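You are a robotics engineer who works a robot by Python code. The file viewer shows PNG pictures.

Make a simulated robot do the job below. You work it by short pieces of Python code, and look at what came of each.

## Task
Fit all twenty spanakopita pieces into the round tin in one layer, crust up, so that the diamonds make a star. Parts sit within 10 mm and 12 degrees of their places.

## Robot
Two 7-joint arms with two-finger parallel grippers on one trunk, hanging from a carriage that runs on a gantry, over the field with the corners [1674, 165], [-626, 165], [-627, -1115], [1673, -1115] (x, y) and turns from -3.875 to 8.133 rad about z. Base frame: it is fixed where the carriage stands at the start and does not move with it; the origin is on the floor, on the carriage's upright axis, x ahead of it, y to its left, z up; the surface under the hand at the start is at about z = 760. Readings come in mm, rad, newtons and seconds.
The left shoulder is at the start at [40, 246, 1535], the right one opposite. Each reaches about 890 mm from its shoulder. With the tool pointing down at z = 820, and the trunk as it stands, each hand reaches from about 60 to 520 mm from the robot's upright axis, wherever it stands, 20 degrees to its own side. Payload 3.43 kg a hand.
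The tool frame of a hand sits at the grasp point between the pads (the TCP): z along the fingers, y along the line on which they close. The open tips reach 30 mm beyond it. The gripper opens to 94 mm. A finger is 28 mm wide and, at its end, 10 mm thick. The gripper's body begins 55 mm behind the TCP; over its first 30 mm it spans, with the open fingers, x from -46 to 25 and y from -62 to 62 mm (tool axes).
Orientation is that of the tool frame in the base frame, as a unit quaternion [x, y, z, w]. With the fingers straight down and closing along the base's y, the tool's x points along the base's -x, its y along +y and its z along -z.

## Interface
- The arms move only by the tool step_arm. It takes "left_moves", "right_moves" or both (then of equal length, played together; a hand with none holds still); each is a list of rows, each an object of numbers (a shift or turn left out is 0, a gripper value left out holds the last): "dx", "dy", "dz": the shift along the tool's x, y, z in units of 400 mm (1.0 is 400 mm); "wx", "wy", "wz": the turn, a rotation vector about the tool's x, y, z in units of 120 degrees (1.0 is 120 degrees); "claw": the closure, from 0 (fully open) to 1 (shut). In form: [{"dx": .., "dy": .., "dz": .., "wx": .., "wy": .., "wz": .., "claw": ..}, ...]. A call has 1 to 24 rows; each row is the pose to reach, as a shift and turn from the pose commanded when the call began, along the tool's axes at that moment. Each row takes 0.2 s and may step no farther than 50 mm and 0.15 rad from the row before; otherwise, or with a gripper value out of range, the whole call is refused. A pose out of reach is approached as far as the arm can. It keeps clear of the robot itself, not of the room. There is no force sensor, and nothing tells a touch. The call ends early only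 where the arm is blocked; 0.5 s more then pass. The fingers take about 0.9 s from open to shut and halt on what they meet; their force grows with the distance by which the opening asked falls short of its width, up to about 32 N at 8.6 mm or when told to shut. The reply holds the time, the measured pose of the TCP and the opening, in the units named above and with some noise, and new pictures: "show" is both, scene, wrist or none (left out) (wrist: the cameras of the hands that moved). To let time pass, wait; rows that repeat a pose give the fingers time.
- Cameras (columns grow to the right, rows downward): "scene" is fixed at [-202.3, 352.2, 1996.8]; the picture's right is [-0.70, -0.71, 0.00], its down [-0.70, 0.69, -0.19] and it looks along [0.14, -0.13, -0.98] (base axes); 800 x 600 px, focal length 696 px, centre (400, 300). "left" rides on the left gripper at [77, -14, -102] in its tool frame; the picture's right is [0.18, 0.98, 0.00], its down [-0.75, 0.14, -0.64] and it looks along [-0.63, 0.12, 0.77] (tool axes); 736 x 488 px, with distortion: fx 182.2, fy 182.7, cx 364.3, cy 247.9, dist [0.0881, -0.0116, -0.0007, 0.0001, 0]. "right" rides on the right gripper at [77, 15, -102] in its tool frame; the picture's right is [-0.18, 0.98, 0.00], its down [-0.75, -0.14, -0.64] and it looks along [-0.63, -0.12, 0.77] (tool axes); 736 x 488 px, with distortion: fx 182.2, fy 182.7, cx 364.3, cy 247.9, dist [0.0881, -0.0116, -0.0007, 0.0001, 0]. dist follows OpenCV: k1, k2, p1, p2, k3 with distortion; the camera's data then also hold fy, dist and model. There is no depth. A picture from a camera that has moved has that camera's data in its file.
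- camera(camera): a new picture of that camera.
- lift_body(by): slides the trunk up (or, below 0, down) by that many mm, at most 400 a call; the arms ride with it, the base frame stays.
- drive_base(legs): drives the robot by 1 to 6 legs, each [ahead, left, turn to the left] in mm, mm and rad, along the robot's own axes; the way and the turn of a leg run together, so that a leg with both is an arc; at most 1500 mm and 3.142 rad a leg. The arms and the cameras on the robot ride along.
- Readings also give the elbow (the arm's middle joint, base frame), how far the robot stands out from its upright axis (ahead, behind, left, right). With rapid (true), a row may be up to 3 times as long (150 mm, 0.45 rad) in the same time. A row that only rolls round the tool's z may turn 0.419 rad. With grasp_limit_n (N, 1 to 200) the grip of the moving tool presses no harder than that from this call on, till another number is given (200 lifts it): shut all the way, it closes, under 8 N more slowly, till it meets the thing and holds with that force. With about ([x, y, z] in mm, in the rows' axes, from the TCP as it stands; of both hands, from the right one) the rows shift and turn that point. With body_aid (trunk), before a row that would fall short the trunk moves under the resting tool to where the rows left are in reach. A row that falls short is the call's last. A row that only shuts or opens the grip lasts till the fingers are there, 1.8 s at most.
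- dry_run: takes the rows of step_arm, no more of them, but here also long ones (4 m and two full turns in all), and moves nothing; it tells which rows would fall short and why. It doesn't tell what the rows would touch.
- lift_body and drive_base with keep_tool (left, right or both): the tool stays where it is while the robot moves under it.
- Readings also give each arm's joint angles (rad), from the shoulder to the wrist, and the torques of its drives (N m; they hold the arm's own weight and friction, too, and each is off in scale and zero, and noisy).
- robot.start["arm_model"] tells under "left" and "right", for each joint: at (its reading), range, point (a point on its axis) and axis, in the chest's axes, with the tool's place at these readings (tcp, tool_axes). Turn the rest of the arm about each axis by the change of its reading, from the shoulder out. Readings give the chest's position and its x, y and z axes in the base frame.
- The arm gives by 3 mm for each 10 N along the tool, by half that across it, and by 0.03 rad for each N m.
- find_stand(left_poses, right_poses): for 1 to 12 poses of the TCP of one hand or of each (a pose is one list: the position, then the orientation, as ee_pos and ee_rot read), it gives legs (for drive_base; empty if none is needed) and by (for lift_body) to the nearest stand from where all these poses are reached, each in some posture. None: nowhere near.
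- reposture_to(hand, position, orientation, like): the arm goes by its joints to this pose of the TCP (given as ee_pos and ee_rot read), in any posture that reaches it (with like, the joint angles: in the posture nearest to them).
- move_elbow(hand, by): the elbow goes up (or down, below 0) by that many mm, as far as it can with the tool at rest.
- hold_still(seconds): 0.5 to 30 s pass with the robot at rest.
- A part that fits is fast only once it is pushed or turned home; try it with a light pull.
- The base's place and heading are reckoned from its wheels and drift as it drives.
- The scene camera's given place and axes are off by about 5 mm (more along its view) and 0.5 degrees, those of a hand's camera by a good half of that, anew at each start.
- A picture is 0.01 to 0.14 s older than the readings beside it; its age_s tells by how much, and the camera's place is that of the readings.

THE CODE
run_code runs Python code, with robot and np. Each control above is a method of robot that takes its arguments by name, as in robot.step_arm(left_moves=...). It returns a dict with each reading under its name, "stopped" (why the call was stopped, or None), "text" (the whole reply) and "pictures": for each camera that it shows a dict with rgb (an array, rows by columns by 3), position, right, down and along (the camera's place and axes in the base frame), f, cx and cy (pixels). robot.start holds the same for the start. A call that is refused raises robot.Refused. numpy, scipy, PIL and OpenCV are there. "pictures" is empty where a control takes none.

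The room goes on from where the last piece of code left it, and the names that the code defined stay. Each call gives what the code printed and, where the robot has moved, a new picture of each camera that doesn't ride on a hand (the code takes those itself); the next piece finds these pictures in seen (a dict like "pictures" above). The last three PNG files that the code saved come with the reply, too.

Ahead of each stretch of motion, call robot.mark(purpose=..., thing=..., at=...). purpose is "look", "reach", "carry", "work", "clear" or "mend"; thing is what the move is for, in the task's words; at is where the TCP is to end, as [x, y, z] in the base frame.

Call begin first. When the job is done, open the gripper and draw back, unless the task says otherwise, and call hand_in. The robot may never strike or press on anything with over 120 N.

Request:
begin()

```text
The code runs in /workdir/runs/start0.
t: 0.0
left_ee_pos: [385.4, 498.1, 1084.3]
left_ee_rot: [0.0, 1.0, 0.0, 0.0]
left_width: 94.0
left_joint angles: [0.089, 0.086, 0.6, 1.737, 0.07, -1.859, -0.672]
left_joint torques: [9.37, 8.26, -0.17, 8.8, -0.01, -0.07, -0.04]
left_elbow: [96.1, 291.2, 1201.6]
right_ee_pos: [387.7, 55.0, 1038.1]
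right_ee_rot: [0.0, 1.0, -0.001, 0.001]
right_width: 94.1
right_joint angles: [0.147, -0.14, -0.665, 1.503, -0.134, -1.705, 0.812]
right_joint torques: [9.86, -6.21, -0.23, 8.39, 0.0, -0.02, 0.03]
right_elbow: [113.1, -180.8, 1210.2]
trunk travel left (down, up): [-688.0, 93.0]
robot x, y, heading: [1.7, -1.1, 0.001]
stands out: [443.0, 94.0, 560.0, 311.0]
chest position: [-0.2, -0.9, 1534.4]
chest axes: [[1.0, 0.0, 0.0], [0.0, 1.0, 0.0], [0.0, 0.0, 1.0]]
at 0 s; pictures: scene
```

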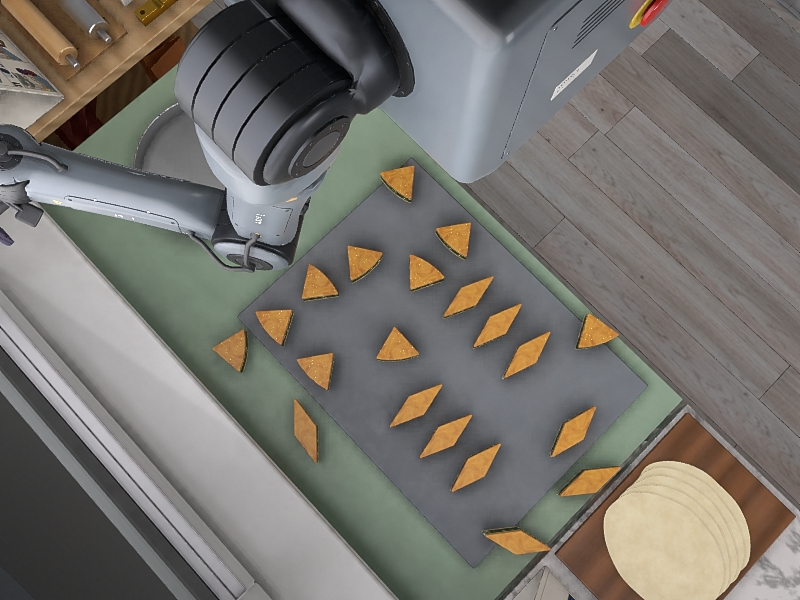

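```python
from PIL import Image
import cv2, json
s=robot.start
print(s.keys())
for k,v in s.items():
    if k not in('pictures','text'): print(k, v)
print({k:v for k,v in s['pictures']['scene'].items() if k!='rgb'})
for c in ['left','right','scene']:
    r=robot.camera(camera=c)
    p=r['pictures'][c]
    print({k:v for k,v in p.items() if k!='rgb'})
    im=Image.fromarray(p['rgb'])
    im.resize((im.width*2,im.height*2),Image.LANCZOS).save(f'{c}0.png')
```

```text
dict_keys(['stopped', 'text', 't', 'left_ee_pos', 'left_ee_rot', 'left_width', 'left_joint angles', 'left_joint torques', 'left_elbow', 'right_ee_pos', 'right_ee_rot', 'right_width', 'right_joint angles', 'right_joint torques', 'right_elbow', 'trunk travel left (down, up)', 'robot x, y, heading', 'stands out', 'chest position', 'chest axes', 'pictures', 'arm_model'])
stopped None
t 0.0
left_ee_pos [385.4, 498.1, 1084.3]
left_ee_rot [0.0, 1.0, 0.0, 0.0]
left_width 94.0
left_joint angles [0.089, 0.086, 0.6, 1.737, 0.07, -1.859, -0.672]
left_joint torques [9.37, 8.26, -0.17, 8.8, -0.01, -0.07, -0.04]
left_elbow [96.1, 291.2, 1201.6]
right_ee_pos [387.7, 55.0, 1038.1]
right_ee_rot [0.0, 1.0, -0.001, 0.001]
right_width 94.1
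right_joint angles [0.147, -0.14, -0.665, 1.503, -0.134, -1.705, 0.812]
right_joint torques [9.86, -6.21, -0.23, 8.39, 0.0, -0.02, 0.03]
right_elbow [113.1, -180.8, 1210.2]
trunk travel left (down, up) [-688.0, 93.0]
robot x, y, heading [1.7, -1.1, 0.001]
stands out [443.0, 94.0, 560.0, 311.0]
chest position [-0.2, -0.9, 1534.4]
chest axes [[1.0, 0.0, 0.0], [0.0, 1.0, 0.0], [0.0, 0.0, 1.0]]
arm_model {'left': {'at': [0.08919, 0.08535, 0.60127, 1.73608, 0.06929, -1.8586, -0.67265], 'range': [[-1.15192, 2.96706], [-0.40143, 2.56563], [-2.56563, 2.56563], [0.03491, 2.51327], [-1.46608, 1.46608], [-2.00713, 2.00713], [-3.00197, 3.00197]], 'point': [[40.0, 173.2, 0.0], [40.0, 246.2, 0.0], [49.0, 254.8, -100.8], [95.6, 292.7, -332.4], [326.5, 451.6, -282.3], [385.1, 498.3, -260.1], [385.1, 498.3, -315.1]], 'axis': [[0.0, -1.0, 0.0], [0.996, 0.0, 0.089], [-0.0887, -0.0852, 0.9924], [0.5697, -0.8216, -0.0197], [-0.222, -0.1769, 0.9589], [0.6231, -0.7822, 0.0], [0.0001, 0.0, 1.0]], 'slides': [False, False, False, False, False, False, False], 'tcp': [385.1, 498.3, -450.1], 'tool_axes': [[-1.0, 0.0, 0.0001], [0.0, 1.0, 0.0], [-0.0001, 0.0, -1.0]]}, 'right': {'at': [0.14661, -0.1391, -0.66584, 1.50325, -0.13422, -1.70554, 0.81088], 'range': [[-1.15192, 2.96706], [-0.40143, 2.56563], [-2.56563, 2.56563], [0.03491, 2.51327], [-1.46608, 1.46608], [-2.00713, 2.00713], [-3.00197, 3.00197]], 'point': [[40.0, -173.2, 0.0], [40.0, -246.2, 0.0], [54.7, -232.1, -99.6], [113.0, -180.1, -325.7], [334.8, -1.6, -319.0], [388.2, 54.5, -308.5], [388.2, 54.5, -363.5]], 'axis': [[0.0, -1.0, 0.0], [-0.9893, 0.0, -0.1462], [0.1448, 0.1386, -0.9797], [0.627, -0.7788, -0.0176], [0.0928, 0.0971, -0.9909], [0.7249, -0.6889, 0.0004], [0.0003, -0.0003, -1.0]], 'slides': [False, False, False, False, False, False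, False], 'tcp': [388.2, 54.4, -498.5], 'tool_axes': [[-1.0, 0.0001, -0.0003], [0.0001, 1.0, -0.0003], [0.0003, -0.0003, -1.0]]}}
{'position': array([-202.3,  352.2, 1996.8]), 'right': array([-0.6997, -0.7144,  0.    ]), 'down': array([-0.7013,  0.6868, -0.191 ]), 'along': array([ 0.1364, -0.1336, -0.9816]), 'f': 695.8, 'cx': 400.0, 'cy': 300.0, 'age_s': 0.056}
{'position': array([ 307.2,  484.2, 1187. ]), 'right': array([-0.1834,  0.983 , -0.001 ]), 'down': array([0.7535, 0.1412, 0.6421]), 'along': array([ 0.6314,  0.1169, -0.7666]), 'f': 182.2, 'cx': 364.3, 'cy': 247.9, 'fy': 182.7, 'dist': array([ 0.0881, -0.0116, -0.0007,  0.0001,  0.    ]), 'model': 'radial', 'age_s': 0.033}
{'position': array([ 309.7,   69. , 1137.5]), 'right': array([ 0.1841,  0.9829, -0.0018]), 'down': array([ 0.7536, -0.1399,  0.6423]), 'along': array([ 0.6311, -0.1196, -0.7665]), 'f': 182.2, 'cx': 364.3, 'cy': 247.9, 'fy': 182.7, 'dist': array([ 0.0881, -0.0116, -0.0007,  0.0001,  0.    ]), 'model': 'radial', 'age_s': 0.031}
{'position': array([-202.3,  352.2, 1996.8]), 'right': array([-0.6997, -0.7144,  0.    ]), 'down': array([-0.7013,  0.6868, -0.191 ]), 'along': array([ 0.1364, -0.1336, -0.9816]), 'f': 695.8, 'cx': 400.0, 'cy': 300.0, 'age_s': 0.056}
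at 0 s; pictures: left0.png, right0.png, scene0.png
```

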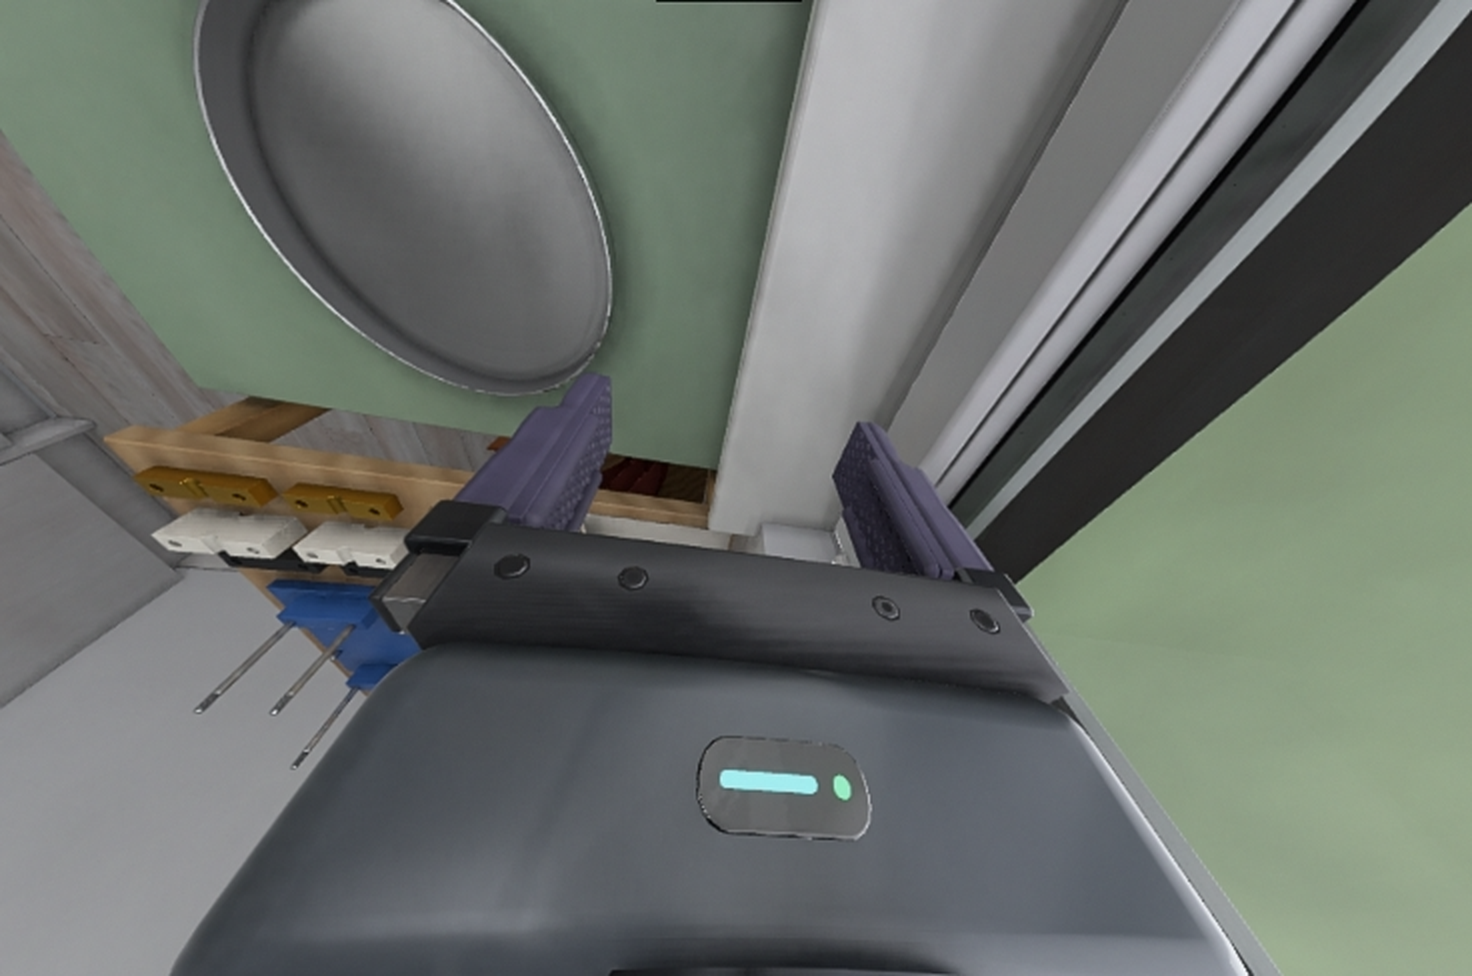

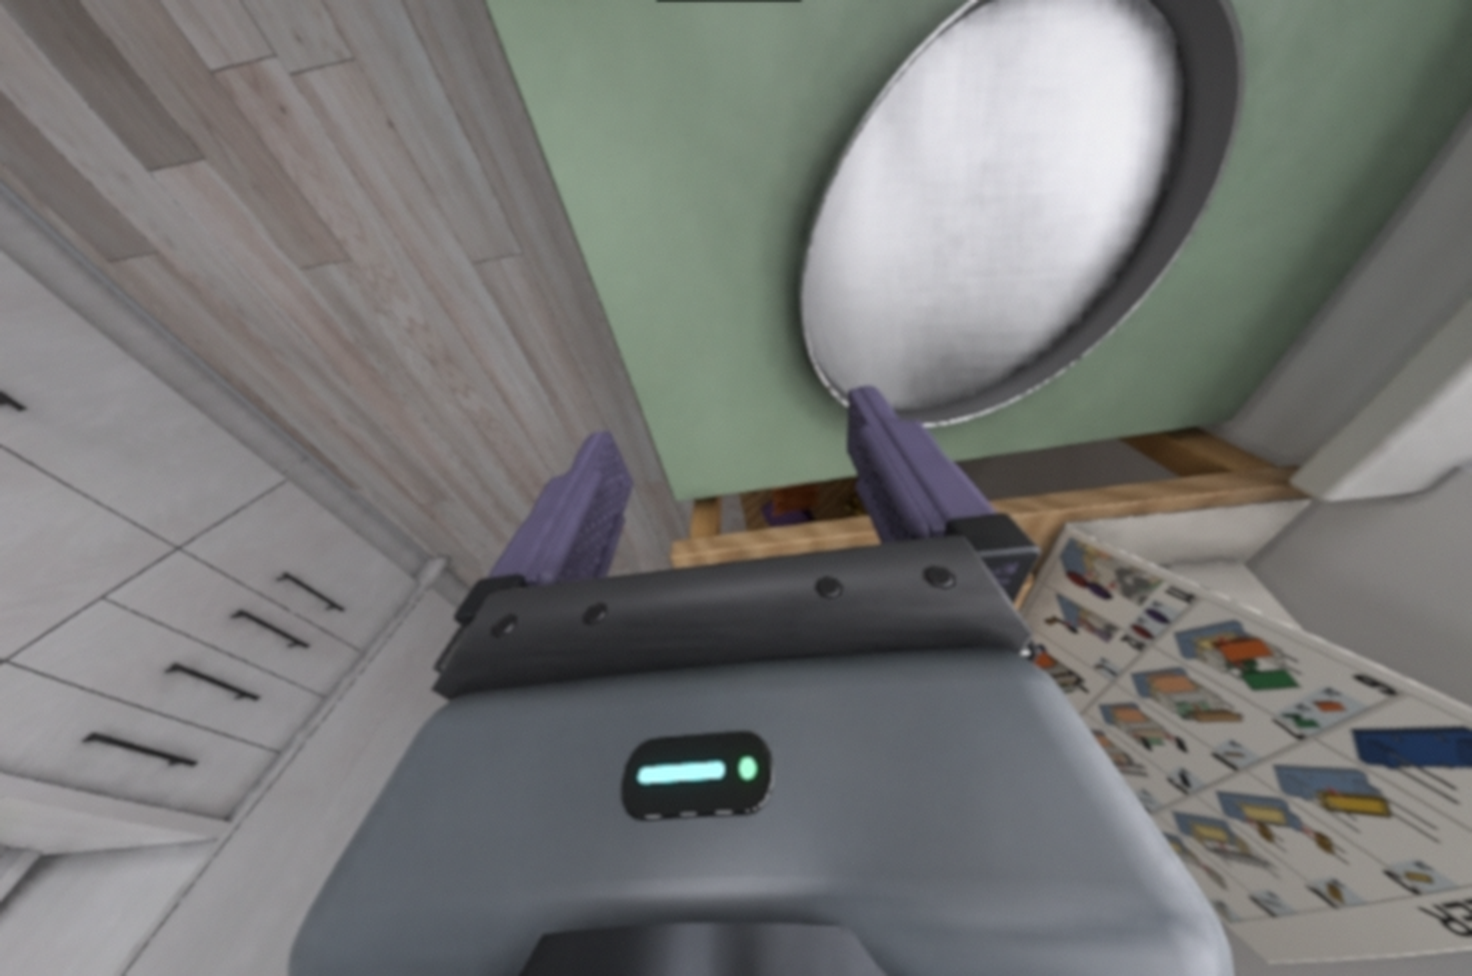

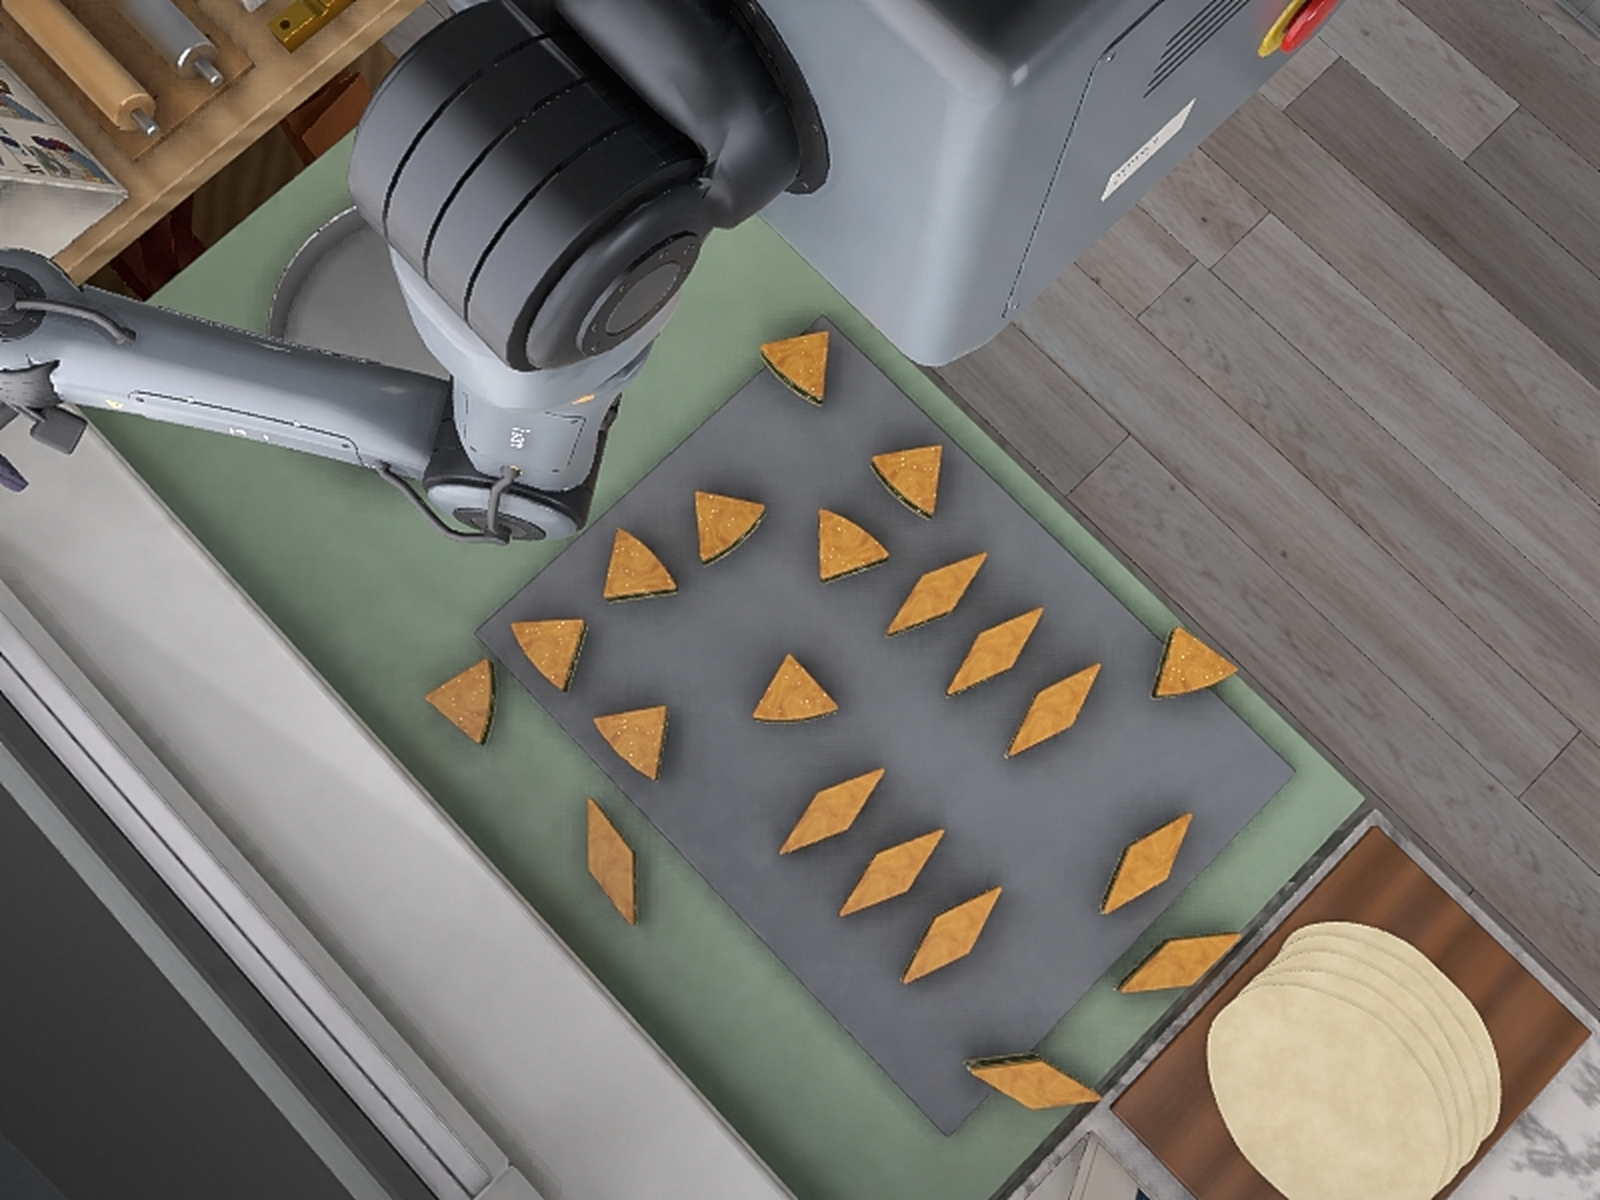

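```python
from scipy.spatial.transform import Rotation as Rot
def camR(p):
    return np.stack([p['right'],p['down'],p['along']],1).astype(float)
def proj(p,P):
    P=np.asarray(P,float)
    q=(P-p['position'])@camR(p)
    x=q[...,0]/q[...,2]; y=q[...,1]/q[...,2]
    if 'dist' in p:
        k1,k2,p1,p2,k3=p['dist']; r2=x*x+y*y
        d=1+k1*r2+k2*r2*r2+k3*r2**3
        x,y=x*d+2*p1*x*y+p2*(r2+2*x*x), y*d+p1*(r2+2*y*y)+2*p2*x*y
        bad=(q[...,2]<=1)|(r2>7)
        x=np.where(bad,-99,x)
    return np.stack([p['f']*x+p['cx'],p.get('fy',p['f'])*y+p['cy']],-1)
def rays(p,uv):
    uv=np.asarray(uv,float)
    xd=(uv[...,0]-p['cx'])/p['f']; yd=(uv[...,1]-p['cy'])/p.get('fy',p['f'])
    x,y=xd.copy(),yd.copy()
    if 'dist' in p:
        k1,k2,p1,p2,k3=p['dist']
        for i in range(40):
            r2=x*x+y*y; d=1+k1*r2+k2*r2*r2+k3*r2**3
            x,y=(xd-2*p1*x*y-p2*(r2+2*x*x))/d,(yd-p1*(r2+2*y*y)-2*p2*x*y)/d
    return np.stack([x,y,np.ones_like(x)],-1)@camR(p).T
def back(p,uv,z):
    d=rays(p,uv); t=(z-p['position'][2])/d[...,2]
    return p['position']+d*t[...,None]
def ortho(p,z,x0,x1,y0,y1,res=1.0,grid=0):
    xs=np.arange(x0,x1,res); ys=np.arange(y1,y0,-res)
    X,Y=np.meshgrid(xs,ys)
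    uv=proj(p,np.stack([X,Y,np.full_like(X,z,dtype=float)],-1)).astype(np.float32)
    im=cv2.remap(p['rgb'],uv[...,0],uv[...,1],cv2.INTER_CUBIC)
    if grid:
        im=im.copy()
        for x in np.arange(np.ceil(x0/grid)*grid,x1,grid):
            c=int(round((x-x0)/res)); cv2.line(im,(c,0),(c,12),(255,255,0),1); cv2.putText(im,str(int(x)),(c+2,24),0,0.4,(255,255,0),1)
            for y in np.arange(np.ceil(y0/grid)*grid,y1,grid):
                r=int(round((y1-y)/res)); cv2.drawMarker(im,(c,r),(0,255,255),cv2.MARKER_CROSS,6,1)
        for y in np.arange(np.ceil(y0/grid)*grid,y1,grid):
            r=int(round((y1-y)/res)); cv2.putText(im,str(int(y)),(2,r-2),0,0.4,(255,255,0),1)
    return im
def save(im,n): Image.fromarray(im).save(n)
def avgpic(c,n=6):
    ps=[robot.camera(camera=c)['pictures'][c] for i in range(n)]
    p=dict(ps[0]); p['rgb']=np.clip(np.mean([q['rgb'].astype(float) for q in ps],0)+.5,0,255).astype(np.uint8)
    for k in ['position','right','down','along']: p[k]=np.mean([q[k] for q in ps],0)
    return p
S0=avgpic('scene'); L0=avgpic('left'); R0=avgpic('right')
save(ortho(S0,780,-750,700,-100,650,1.0,100),'o_scene.png')
save(ortho(L0,800,50,600,0,550,0.7,50),'o_l.png')
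save(ortho(R0,800,50,600,0,550,0.7,50),'o_r.png')
```

```text
at 0 s; pictures: o_scene.png, o_l.png, o_r.png
```

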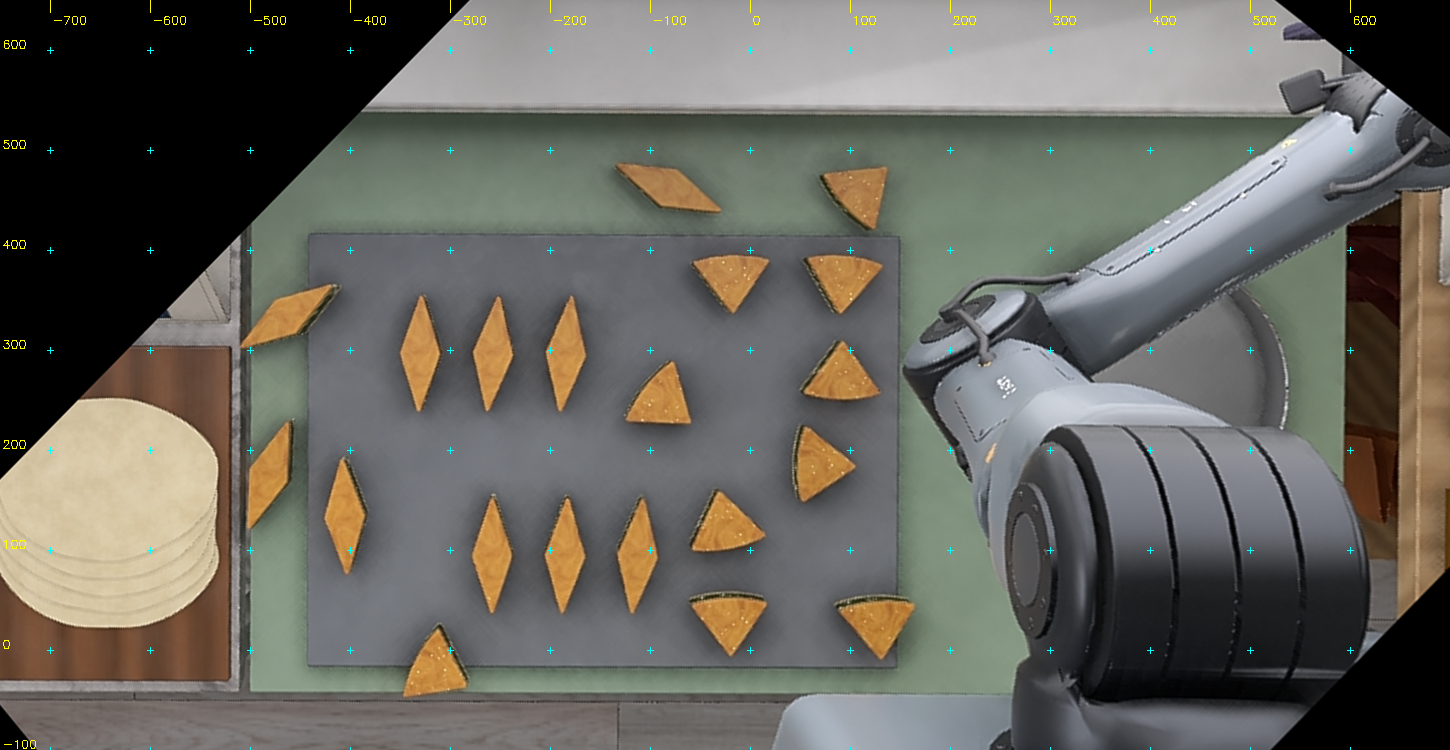

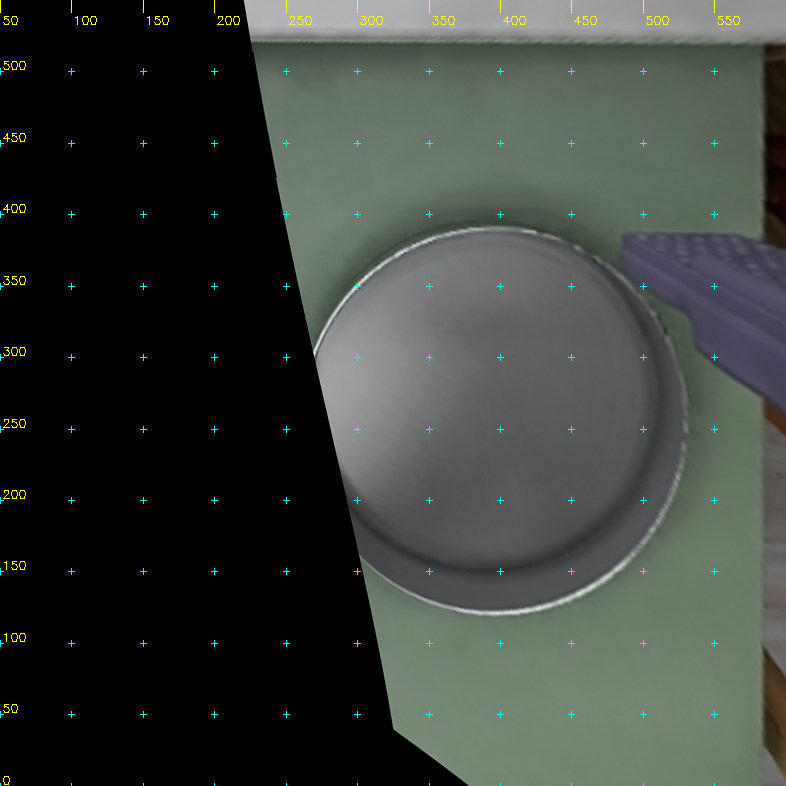

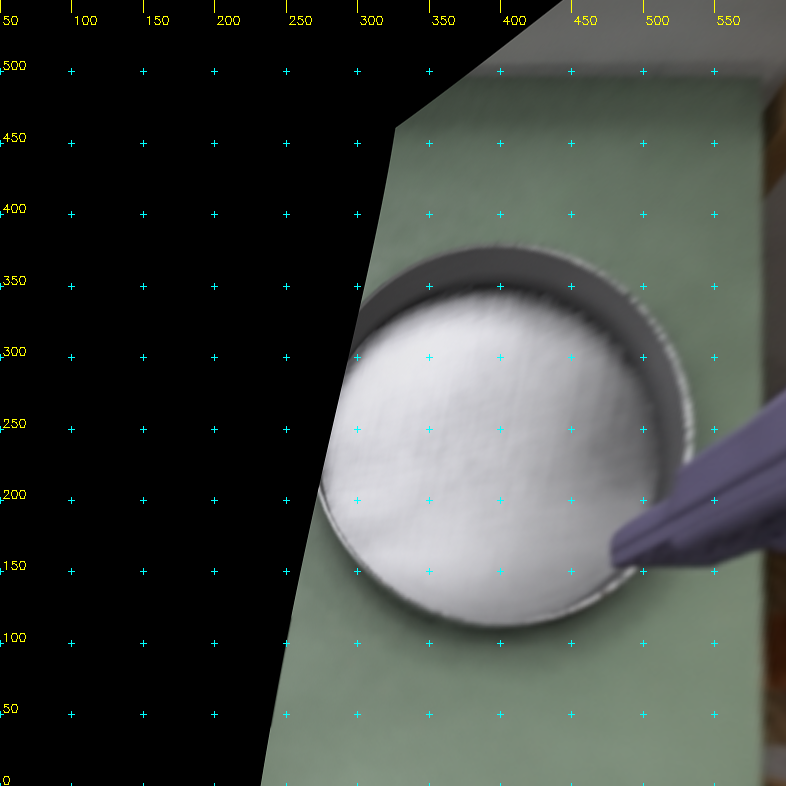

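```python
from scipy.optimize import least_squares, minimize
from scipy.ndimage import map_coordinates, gaussian_filter
def samp(p,P,img=None):
    uv=proj(p,P)
    g=p['rgb'].astype(float).mean(2) if img is None else img
    return map_coordinates(g,[uv[...,1],uv[...,0]],order=1,cval=np.nan)
def rimpts(p,c,z,r0,r1,angs):
    out=[]
    rs=np.arange(r0,r1,0.25)
    for a in angs:
        P=np.stack([c[0]+rs*np.cos(a),c[1]+rs*np.sin(a),np.full_like(rs,z)],-1)
        v=samp(p,P)
        if np.isnan(v).any(): continue
        v=gaussian_filter(v,2); v2=v-gaussian_filter(v,12)
        i=np.argmax(v2)
        if v2[i]>8 and 2<i<len(rs)-3: out.append(proj(p,P[i]))
    return np.array(out)
pl=rimpts(L0,(396,256),800,130,141,np.radians(np.arange(0,360,2)))
pr=rimpts(R0,(400,245),800,128,139,np.radians(np.arange(0,360,2)))
def fitc(P):
    f=lambda x: np.hypot(P[:,0]-x[0],P[:,1]-x[1])-x[2]
    r=least_squares(f,[*P[:,:2].mean(0),130],loss='soft_l1',f_scale=.4); return r.x,np.median(abs(r.fun))
for z in [785,790,795,800]:
    print(z,fitc(back(L0,pl,z)),fitc(back(R0,pr,z)))
im=S0['rgb']
save(cv2.resize(im[140:420,190:500],None,fx=5,fy=5,interpolation=cv2.INTER_CUBIC),'z1.png')
save(cv2.resize(im[290:580,370:680],None,fx=5,fy=5,interpolation=cv2.INTER_CUBIC),'z2.png')
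save(cv2.resize(L0['rgb'][0:280,80:460],None,fx=4,fy=4,interpolation=cv2.INTER_CUBIC),'z3.png')
```

```text
785 (array([399.04626545, 246.85289911, 139.73743741]), np.float64(0.22389113686242013)) (array([403.53135028, 254.55154956, 138.61544865]), np.float64(0.30610116894050066))
790 (array([397.90377211, 249.80485118, 137.99929211]), np.float64(0.22125215344877347)) (array([402.1997366 , 251.92101503, 136.65012123]), np.float64(0.30386738575984396))
795 (array([396.76127638, 252.7568037 , 136.26114621]), np.float64(0.2186119933356565)) (array([400.86810751, 249.2904798 , 134.68479494]), np.float64(0.30163125549893266))
800 (array([395.61877828, 255.70875669, 134.5229998 ]), np.float64(0.2159705928647213)) (array([399.53646254, 246.65994353, 132.71946983]), np.float64(0.29939243467282495))
at 0 s; pictures: z1.png, z2.png, z3.png
```

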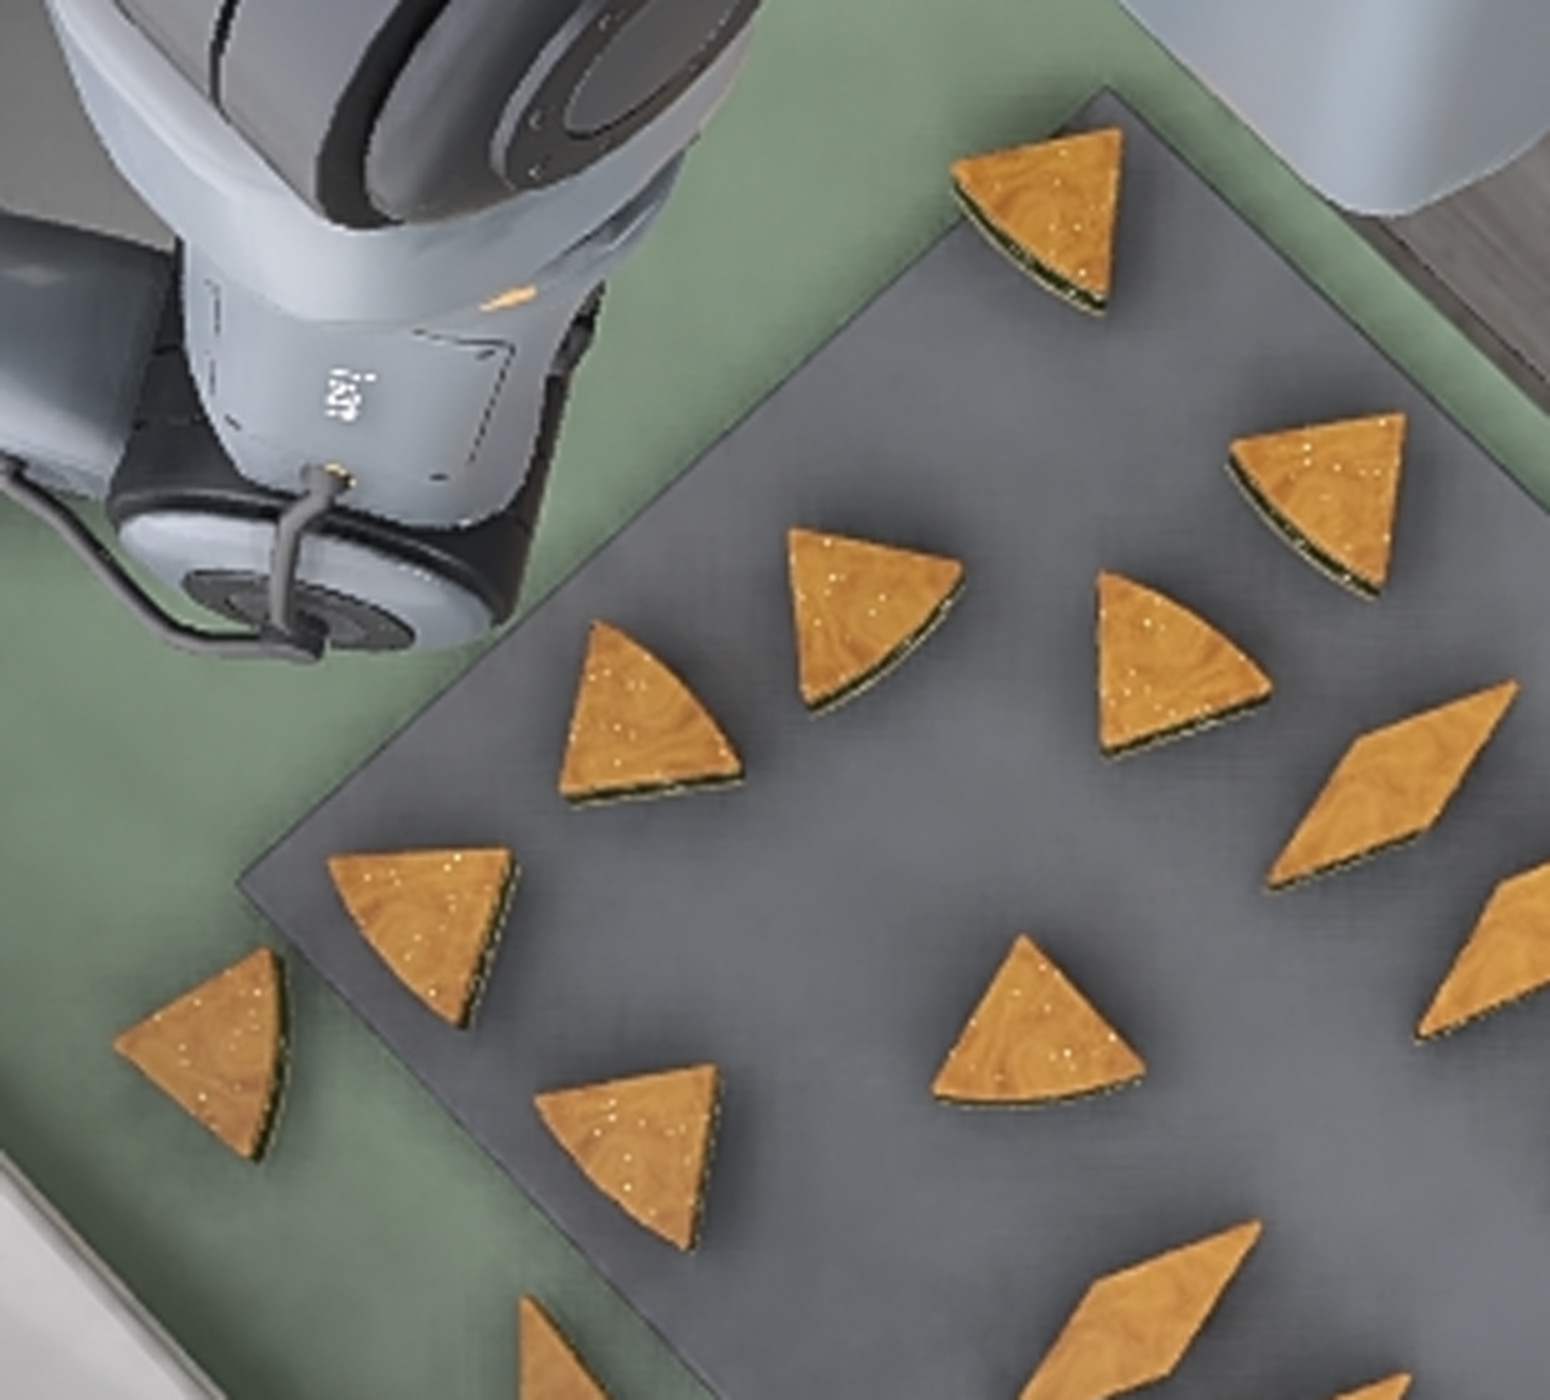

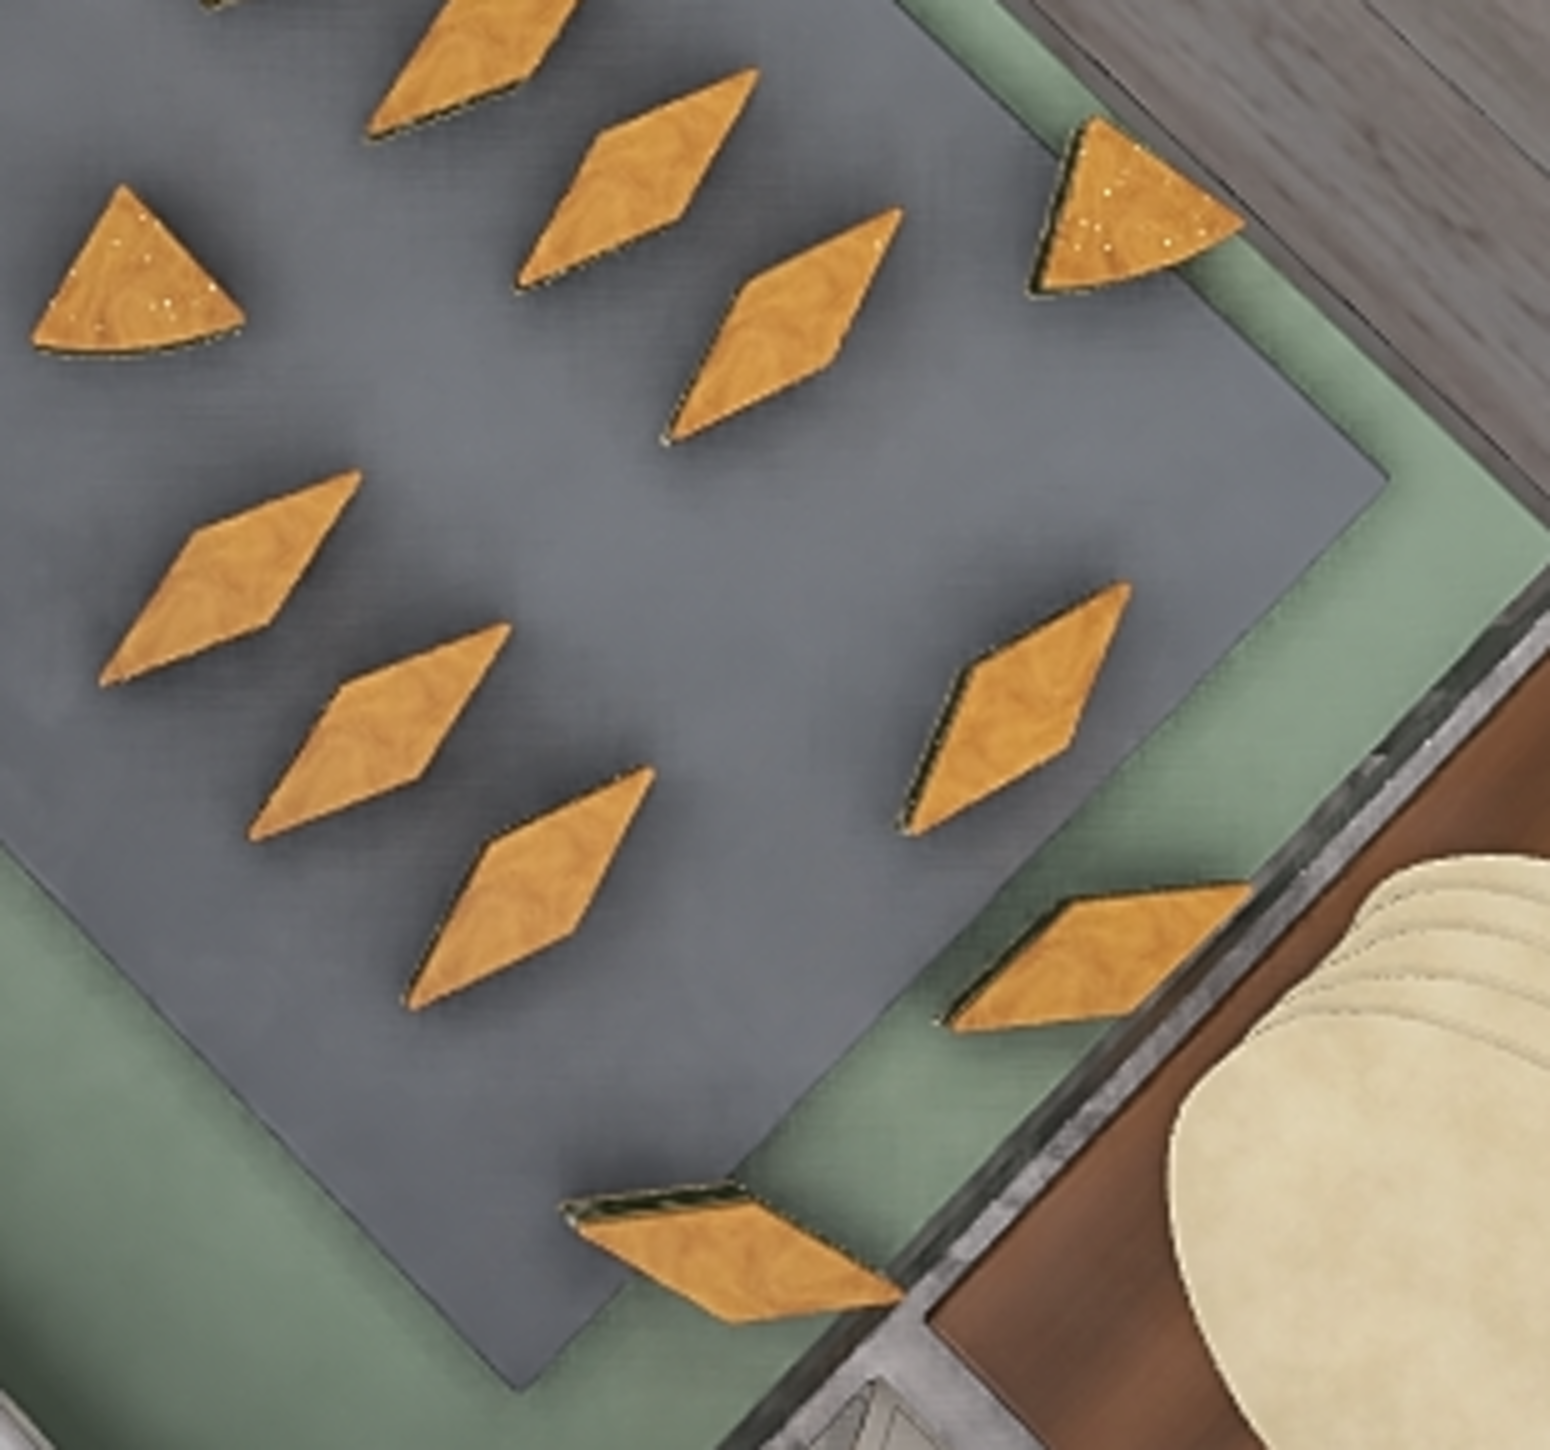

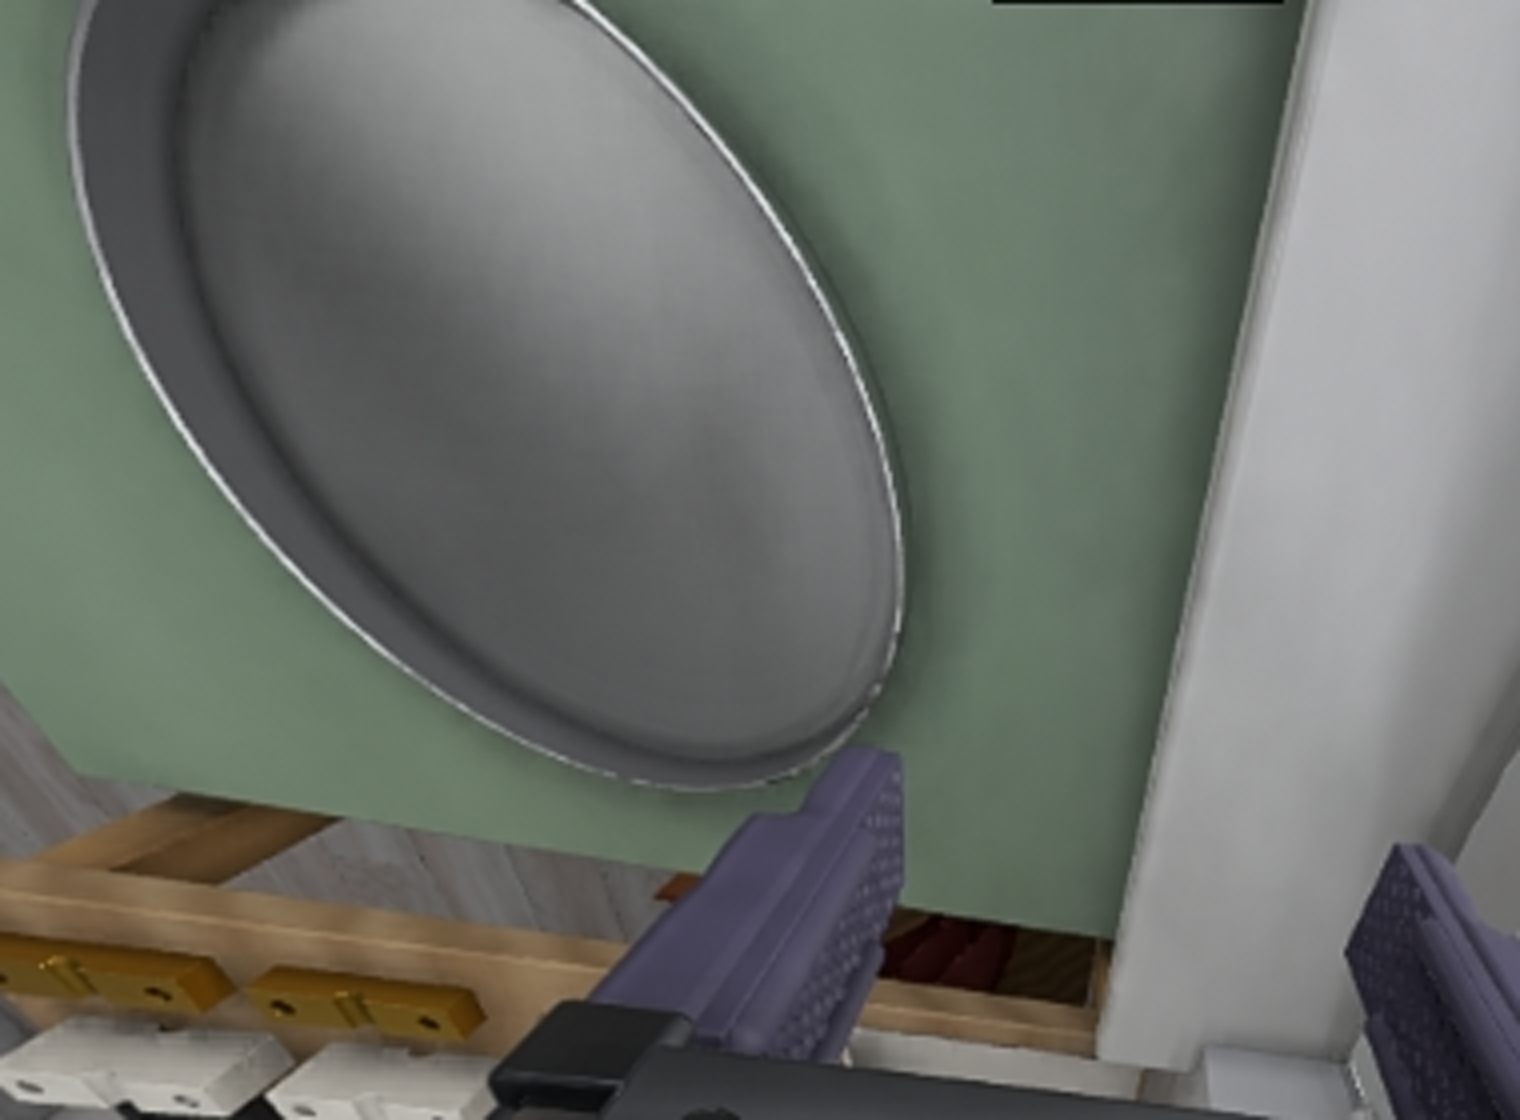

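```python
from scipy import ndimage as ndi
def crust(im):
    f=im.astype(float); return f[...,0]-f[...,2]-0.6*np.maximum(0,f[...,1]-f[...,0]*0.8)
ZT=785
res=0.5; X0,X1,Y0,Y1=-530,200,-70,520
o=ortho(S0,ZT,X0,X1,Y0,Y1,res)
f=o.astype(float)
m=((f[...,0]-f[...,2])>50)&(f[...,0]>115)&(f[...,0]>f[...,1]*1.15)
m=ndi.binary_fill_holes(ndi.binary_opening(m,iterations=1))
lab,n=ndi.label(m)
blobs=[]
for i in range(1,n+1):
    a=(lab==i).sum()*res*res
    if 1500<a<3500:
        cs,_=cv2.findContours((lab==i).astype(np.uint8),cv2.RETR_EXTERNAL,cv2.CHAIN_APPROX_NONE)
        c=cs[0][:,0].astype(float); P=np.stack([X0+c[:,0]*res,Y1-c[:,1]*res],1)
        r,cc=np.nonzero(lab==i); Q=np.stack([X0+cc*res,Y1-r*res],1)
        w,v=np.linalg.eigh(np.cov(Q.T))
        blobs.append(dict(P=P,c=Q.mean(0),a=a,w=w,v=v))
def R2(a): return np.array([[np.cos(a),-np.sin(a)],[np.sin(a),np.cos(a)]])
def sd_d(q,hw,al):
    return (abs(q[:,1])-hw)*np.cos(al)+abs(q[:,0])*np.sin(al)
def sd_w(q,h,al,R,ap):
    # +x outward, apex at -ap
    d1=abs(q[:,1])*np.cos(al)-(q[:,0]+ap)*np.sin(al)
    d2=np.hypot(q[:,0]-(h-ap-R),q[:,1])-R
    return np.maximum(d1,d2)
pieces=[]
for b in blobs:
    if b['w'][1]/b['w'][0]>4:
        th=np.arctan2(b['v'][1,1],b['v'][0,1])
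        r=least_squares(lambda x: sd_d((b['P']-x[:2])@R2(x[2]),x[3],x[4]),[*b['c'],th,19,.314],loss='soft_l1',f_scale=.3)
        x=r.x; print('D',x[:2].round(1),round(np.degrees(x[2])%180,1),'hw',x[3].round(2),'al',np.degrees(x[4]).round(1),'len',np.ptp(((b['P']-x[:2])@R2(x[2]))[:,0]).round(1),b['a'])
        pieces.append(dict(k='D',c=x[:2],th=x[2]%np.pi))
    else:
        best=None
        for th in np.radians(np.arange(0,360,30)):
            r=least_squares(lambda x: sd_w((b['P']-x[:2])@R2(x[2]),x[3],x[4],125,38),[*b['c'],th,59,.628],loss='soft_l1',f_scale=.3)
            if best is None or r.cost<best.cost: best=r
        x=best.x; print('W',x[:2].round(1),b['c'].round(1),round(np.degrees(x[2])%360,1),'h',x[3].round(2),'al',np.degrees(x[4]).round(1),'wid',np.ptp(((b['P']-x[:2])@R2(x[2]))[:,1]).round(1),b['a'],round(best.cost,1))
        pieces.append(dict(k='W',c=x[:2],th=x[2]))
print(len(pieces))
# tin floor: polar unwrap
def polar(p,c,z,r0=100,r1=150):
    rs=np.arange(r1,r0,-0.25); an=np.radians(np.arange(-180,180,.3))
    A,Rr=np.meshgrid(an,rs)
    uv=proj(p,np.stack([c[0]+Rr*np.cos(A),c[1]+Rr*np.sin(A),np.full_like(A,z)],-1)).astype(np.float32)
    im=cv2.remap(p['rgb'],uv[...,0],uv[...,1],cv2.INTER_CUBIC).copy()
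    for r in range(r0,r1,10):
        y=int((r1-r)/.25); cv2.line(im,(0,y),(30,y),(255,255,0),1); cv2.putText(im,str(r),(32,y),0,.4,(255,255,0),1)
        for x in range(100,1200,100): cv2.line(im,(x,y),(x+4,y),(255,255,0),1)
    return im
save(np.vstack([polar(L0,(397.5,251),762),polar(R0,(401.7,251),762),polar(L0,(397.5,251),792),polar(R0,(401.7,251),792)]),'pol.png')
```

```text
D [-81.7 462.3] 156.0 hw 19.65 al 18.1 len 111.9 2410.25
W [108.1 457.5] [108.3 458. ] 222.4 h 58.25 al 36.0 wid 72.9 2332.25 9.8
W [-19.4 373.8] [-19.4 373.9] 91.8 h 59.18 al 35.8 wid 74.1 2383.25 8.5
W [ 92.1 372.7] [ 92.2 373.3] 84.3 h 59.94 al 35.6 wid 74.0 2429.5 12.5
D [-463.2  334.2] 34.1 hw 20.14 al 18.8 len 109.6 2421.5
D [-329.9  297.1] 88.7 hw 20.3 al 18.1 len 114.1 2557.75
D [-257.3  296.7] 84.2 hw 20.24 al 18.2 len 113.7 2541.0
D [-184.7  296.4] 84.3 hw 20.28 al 18.1 len 113.6 2549.5
W [ 90.6 273.2] [ 90.6 272.8] 269.2 h 59.58 al 35.9 wid 74.0 2425.5 10.0
W [-89.3 250.9] [-89.5 250.9] 141.6 h 59.28 al 36.1 wid 74.2 2420.0 8.0
D [-481.  176.] 69.6 hw 20.27 al 18.2 len 113.3 2535.5
W [ 67.8 186.3] [ 67.1 186.3] 177.6 h 60.18 al 35.8 wid 73.6 2461.5 10.6
D [-405.   134.8] 92.5 hw 20.57 al 18.3 len 113.7 2601.75
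W [-25.5 124.7] [-25.3 123.8] 280.6 h 60.41 al 35.5 wid 73.9 2453.5 10.4
D [-258.1   95.8] 89.8 hw 20.49 al 18.3 len 114.0 2587.75
D [-185.6   95.6] 87.2 hw 20.36 al 18.1 len 114.2 2577.0
D [-113.3   95.4] 84.4 hw 20.43 al 18.2 len 114.0 2583.5
W [-21.4  32.1] [-21.5  32.9] 91.3 h 60.26 al 35.9 wid 74.0 2472.5 11.5
W [127.   28.7] [126.8  29.5] 93.9 h 60.24 al 36.1 wid 74.3 2487.25 13.1
W [-314.8  -18.3] [-315.7  -17.8] 153.0 h 60.54 al 35.9 wid 75.6 2497.0 10.4
20
at 0 s; pictures: pol.png
```

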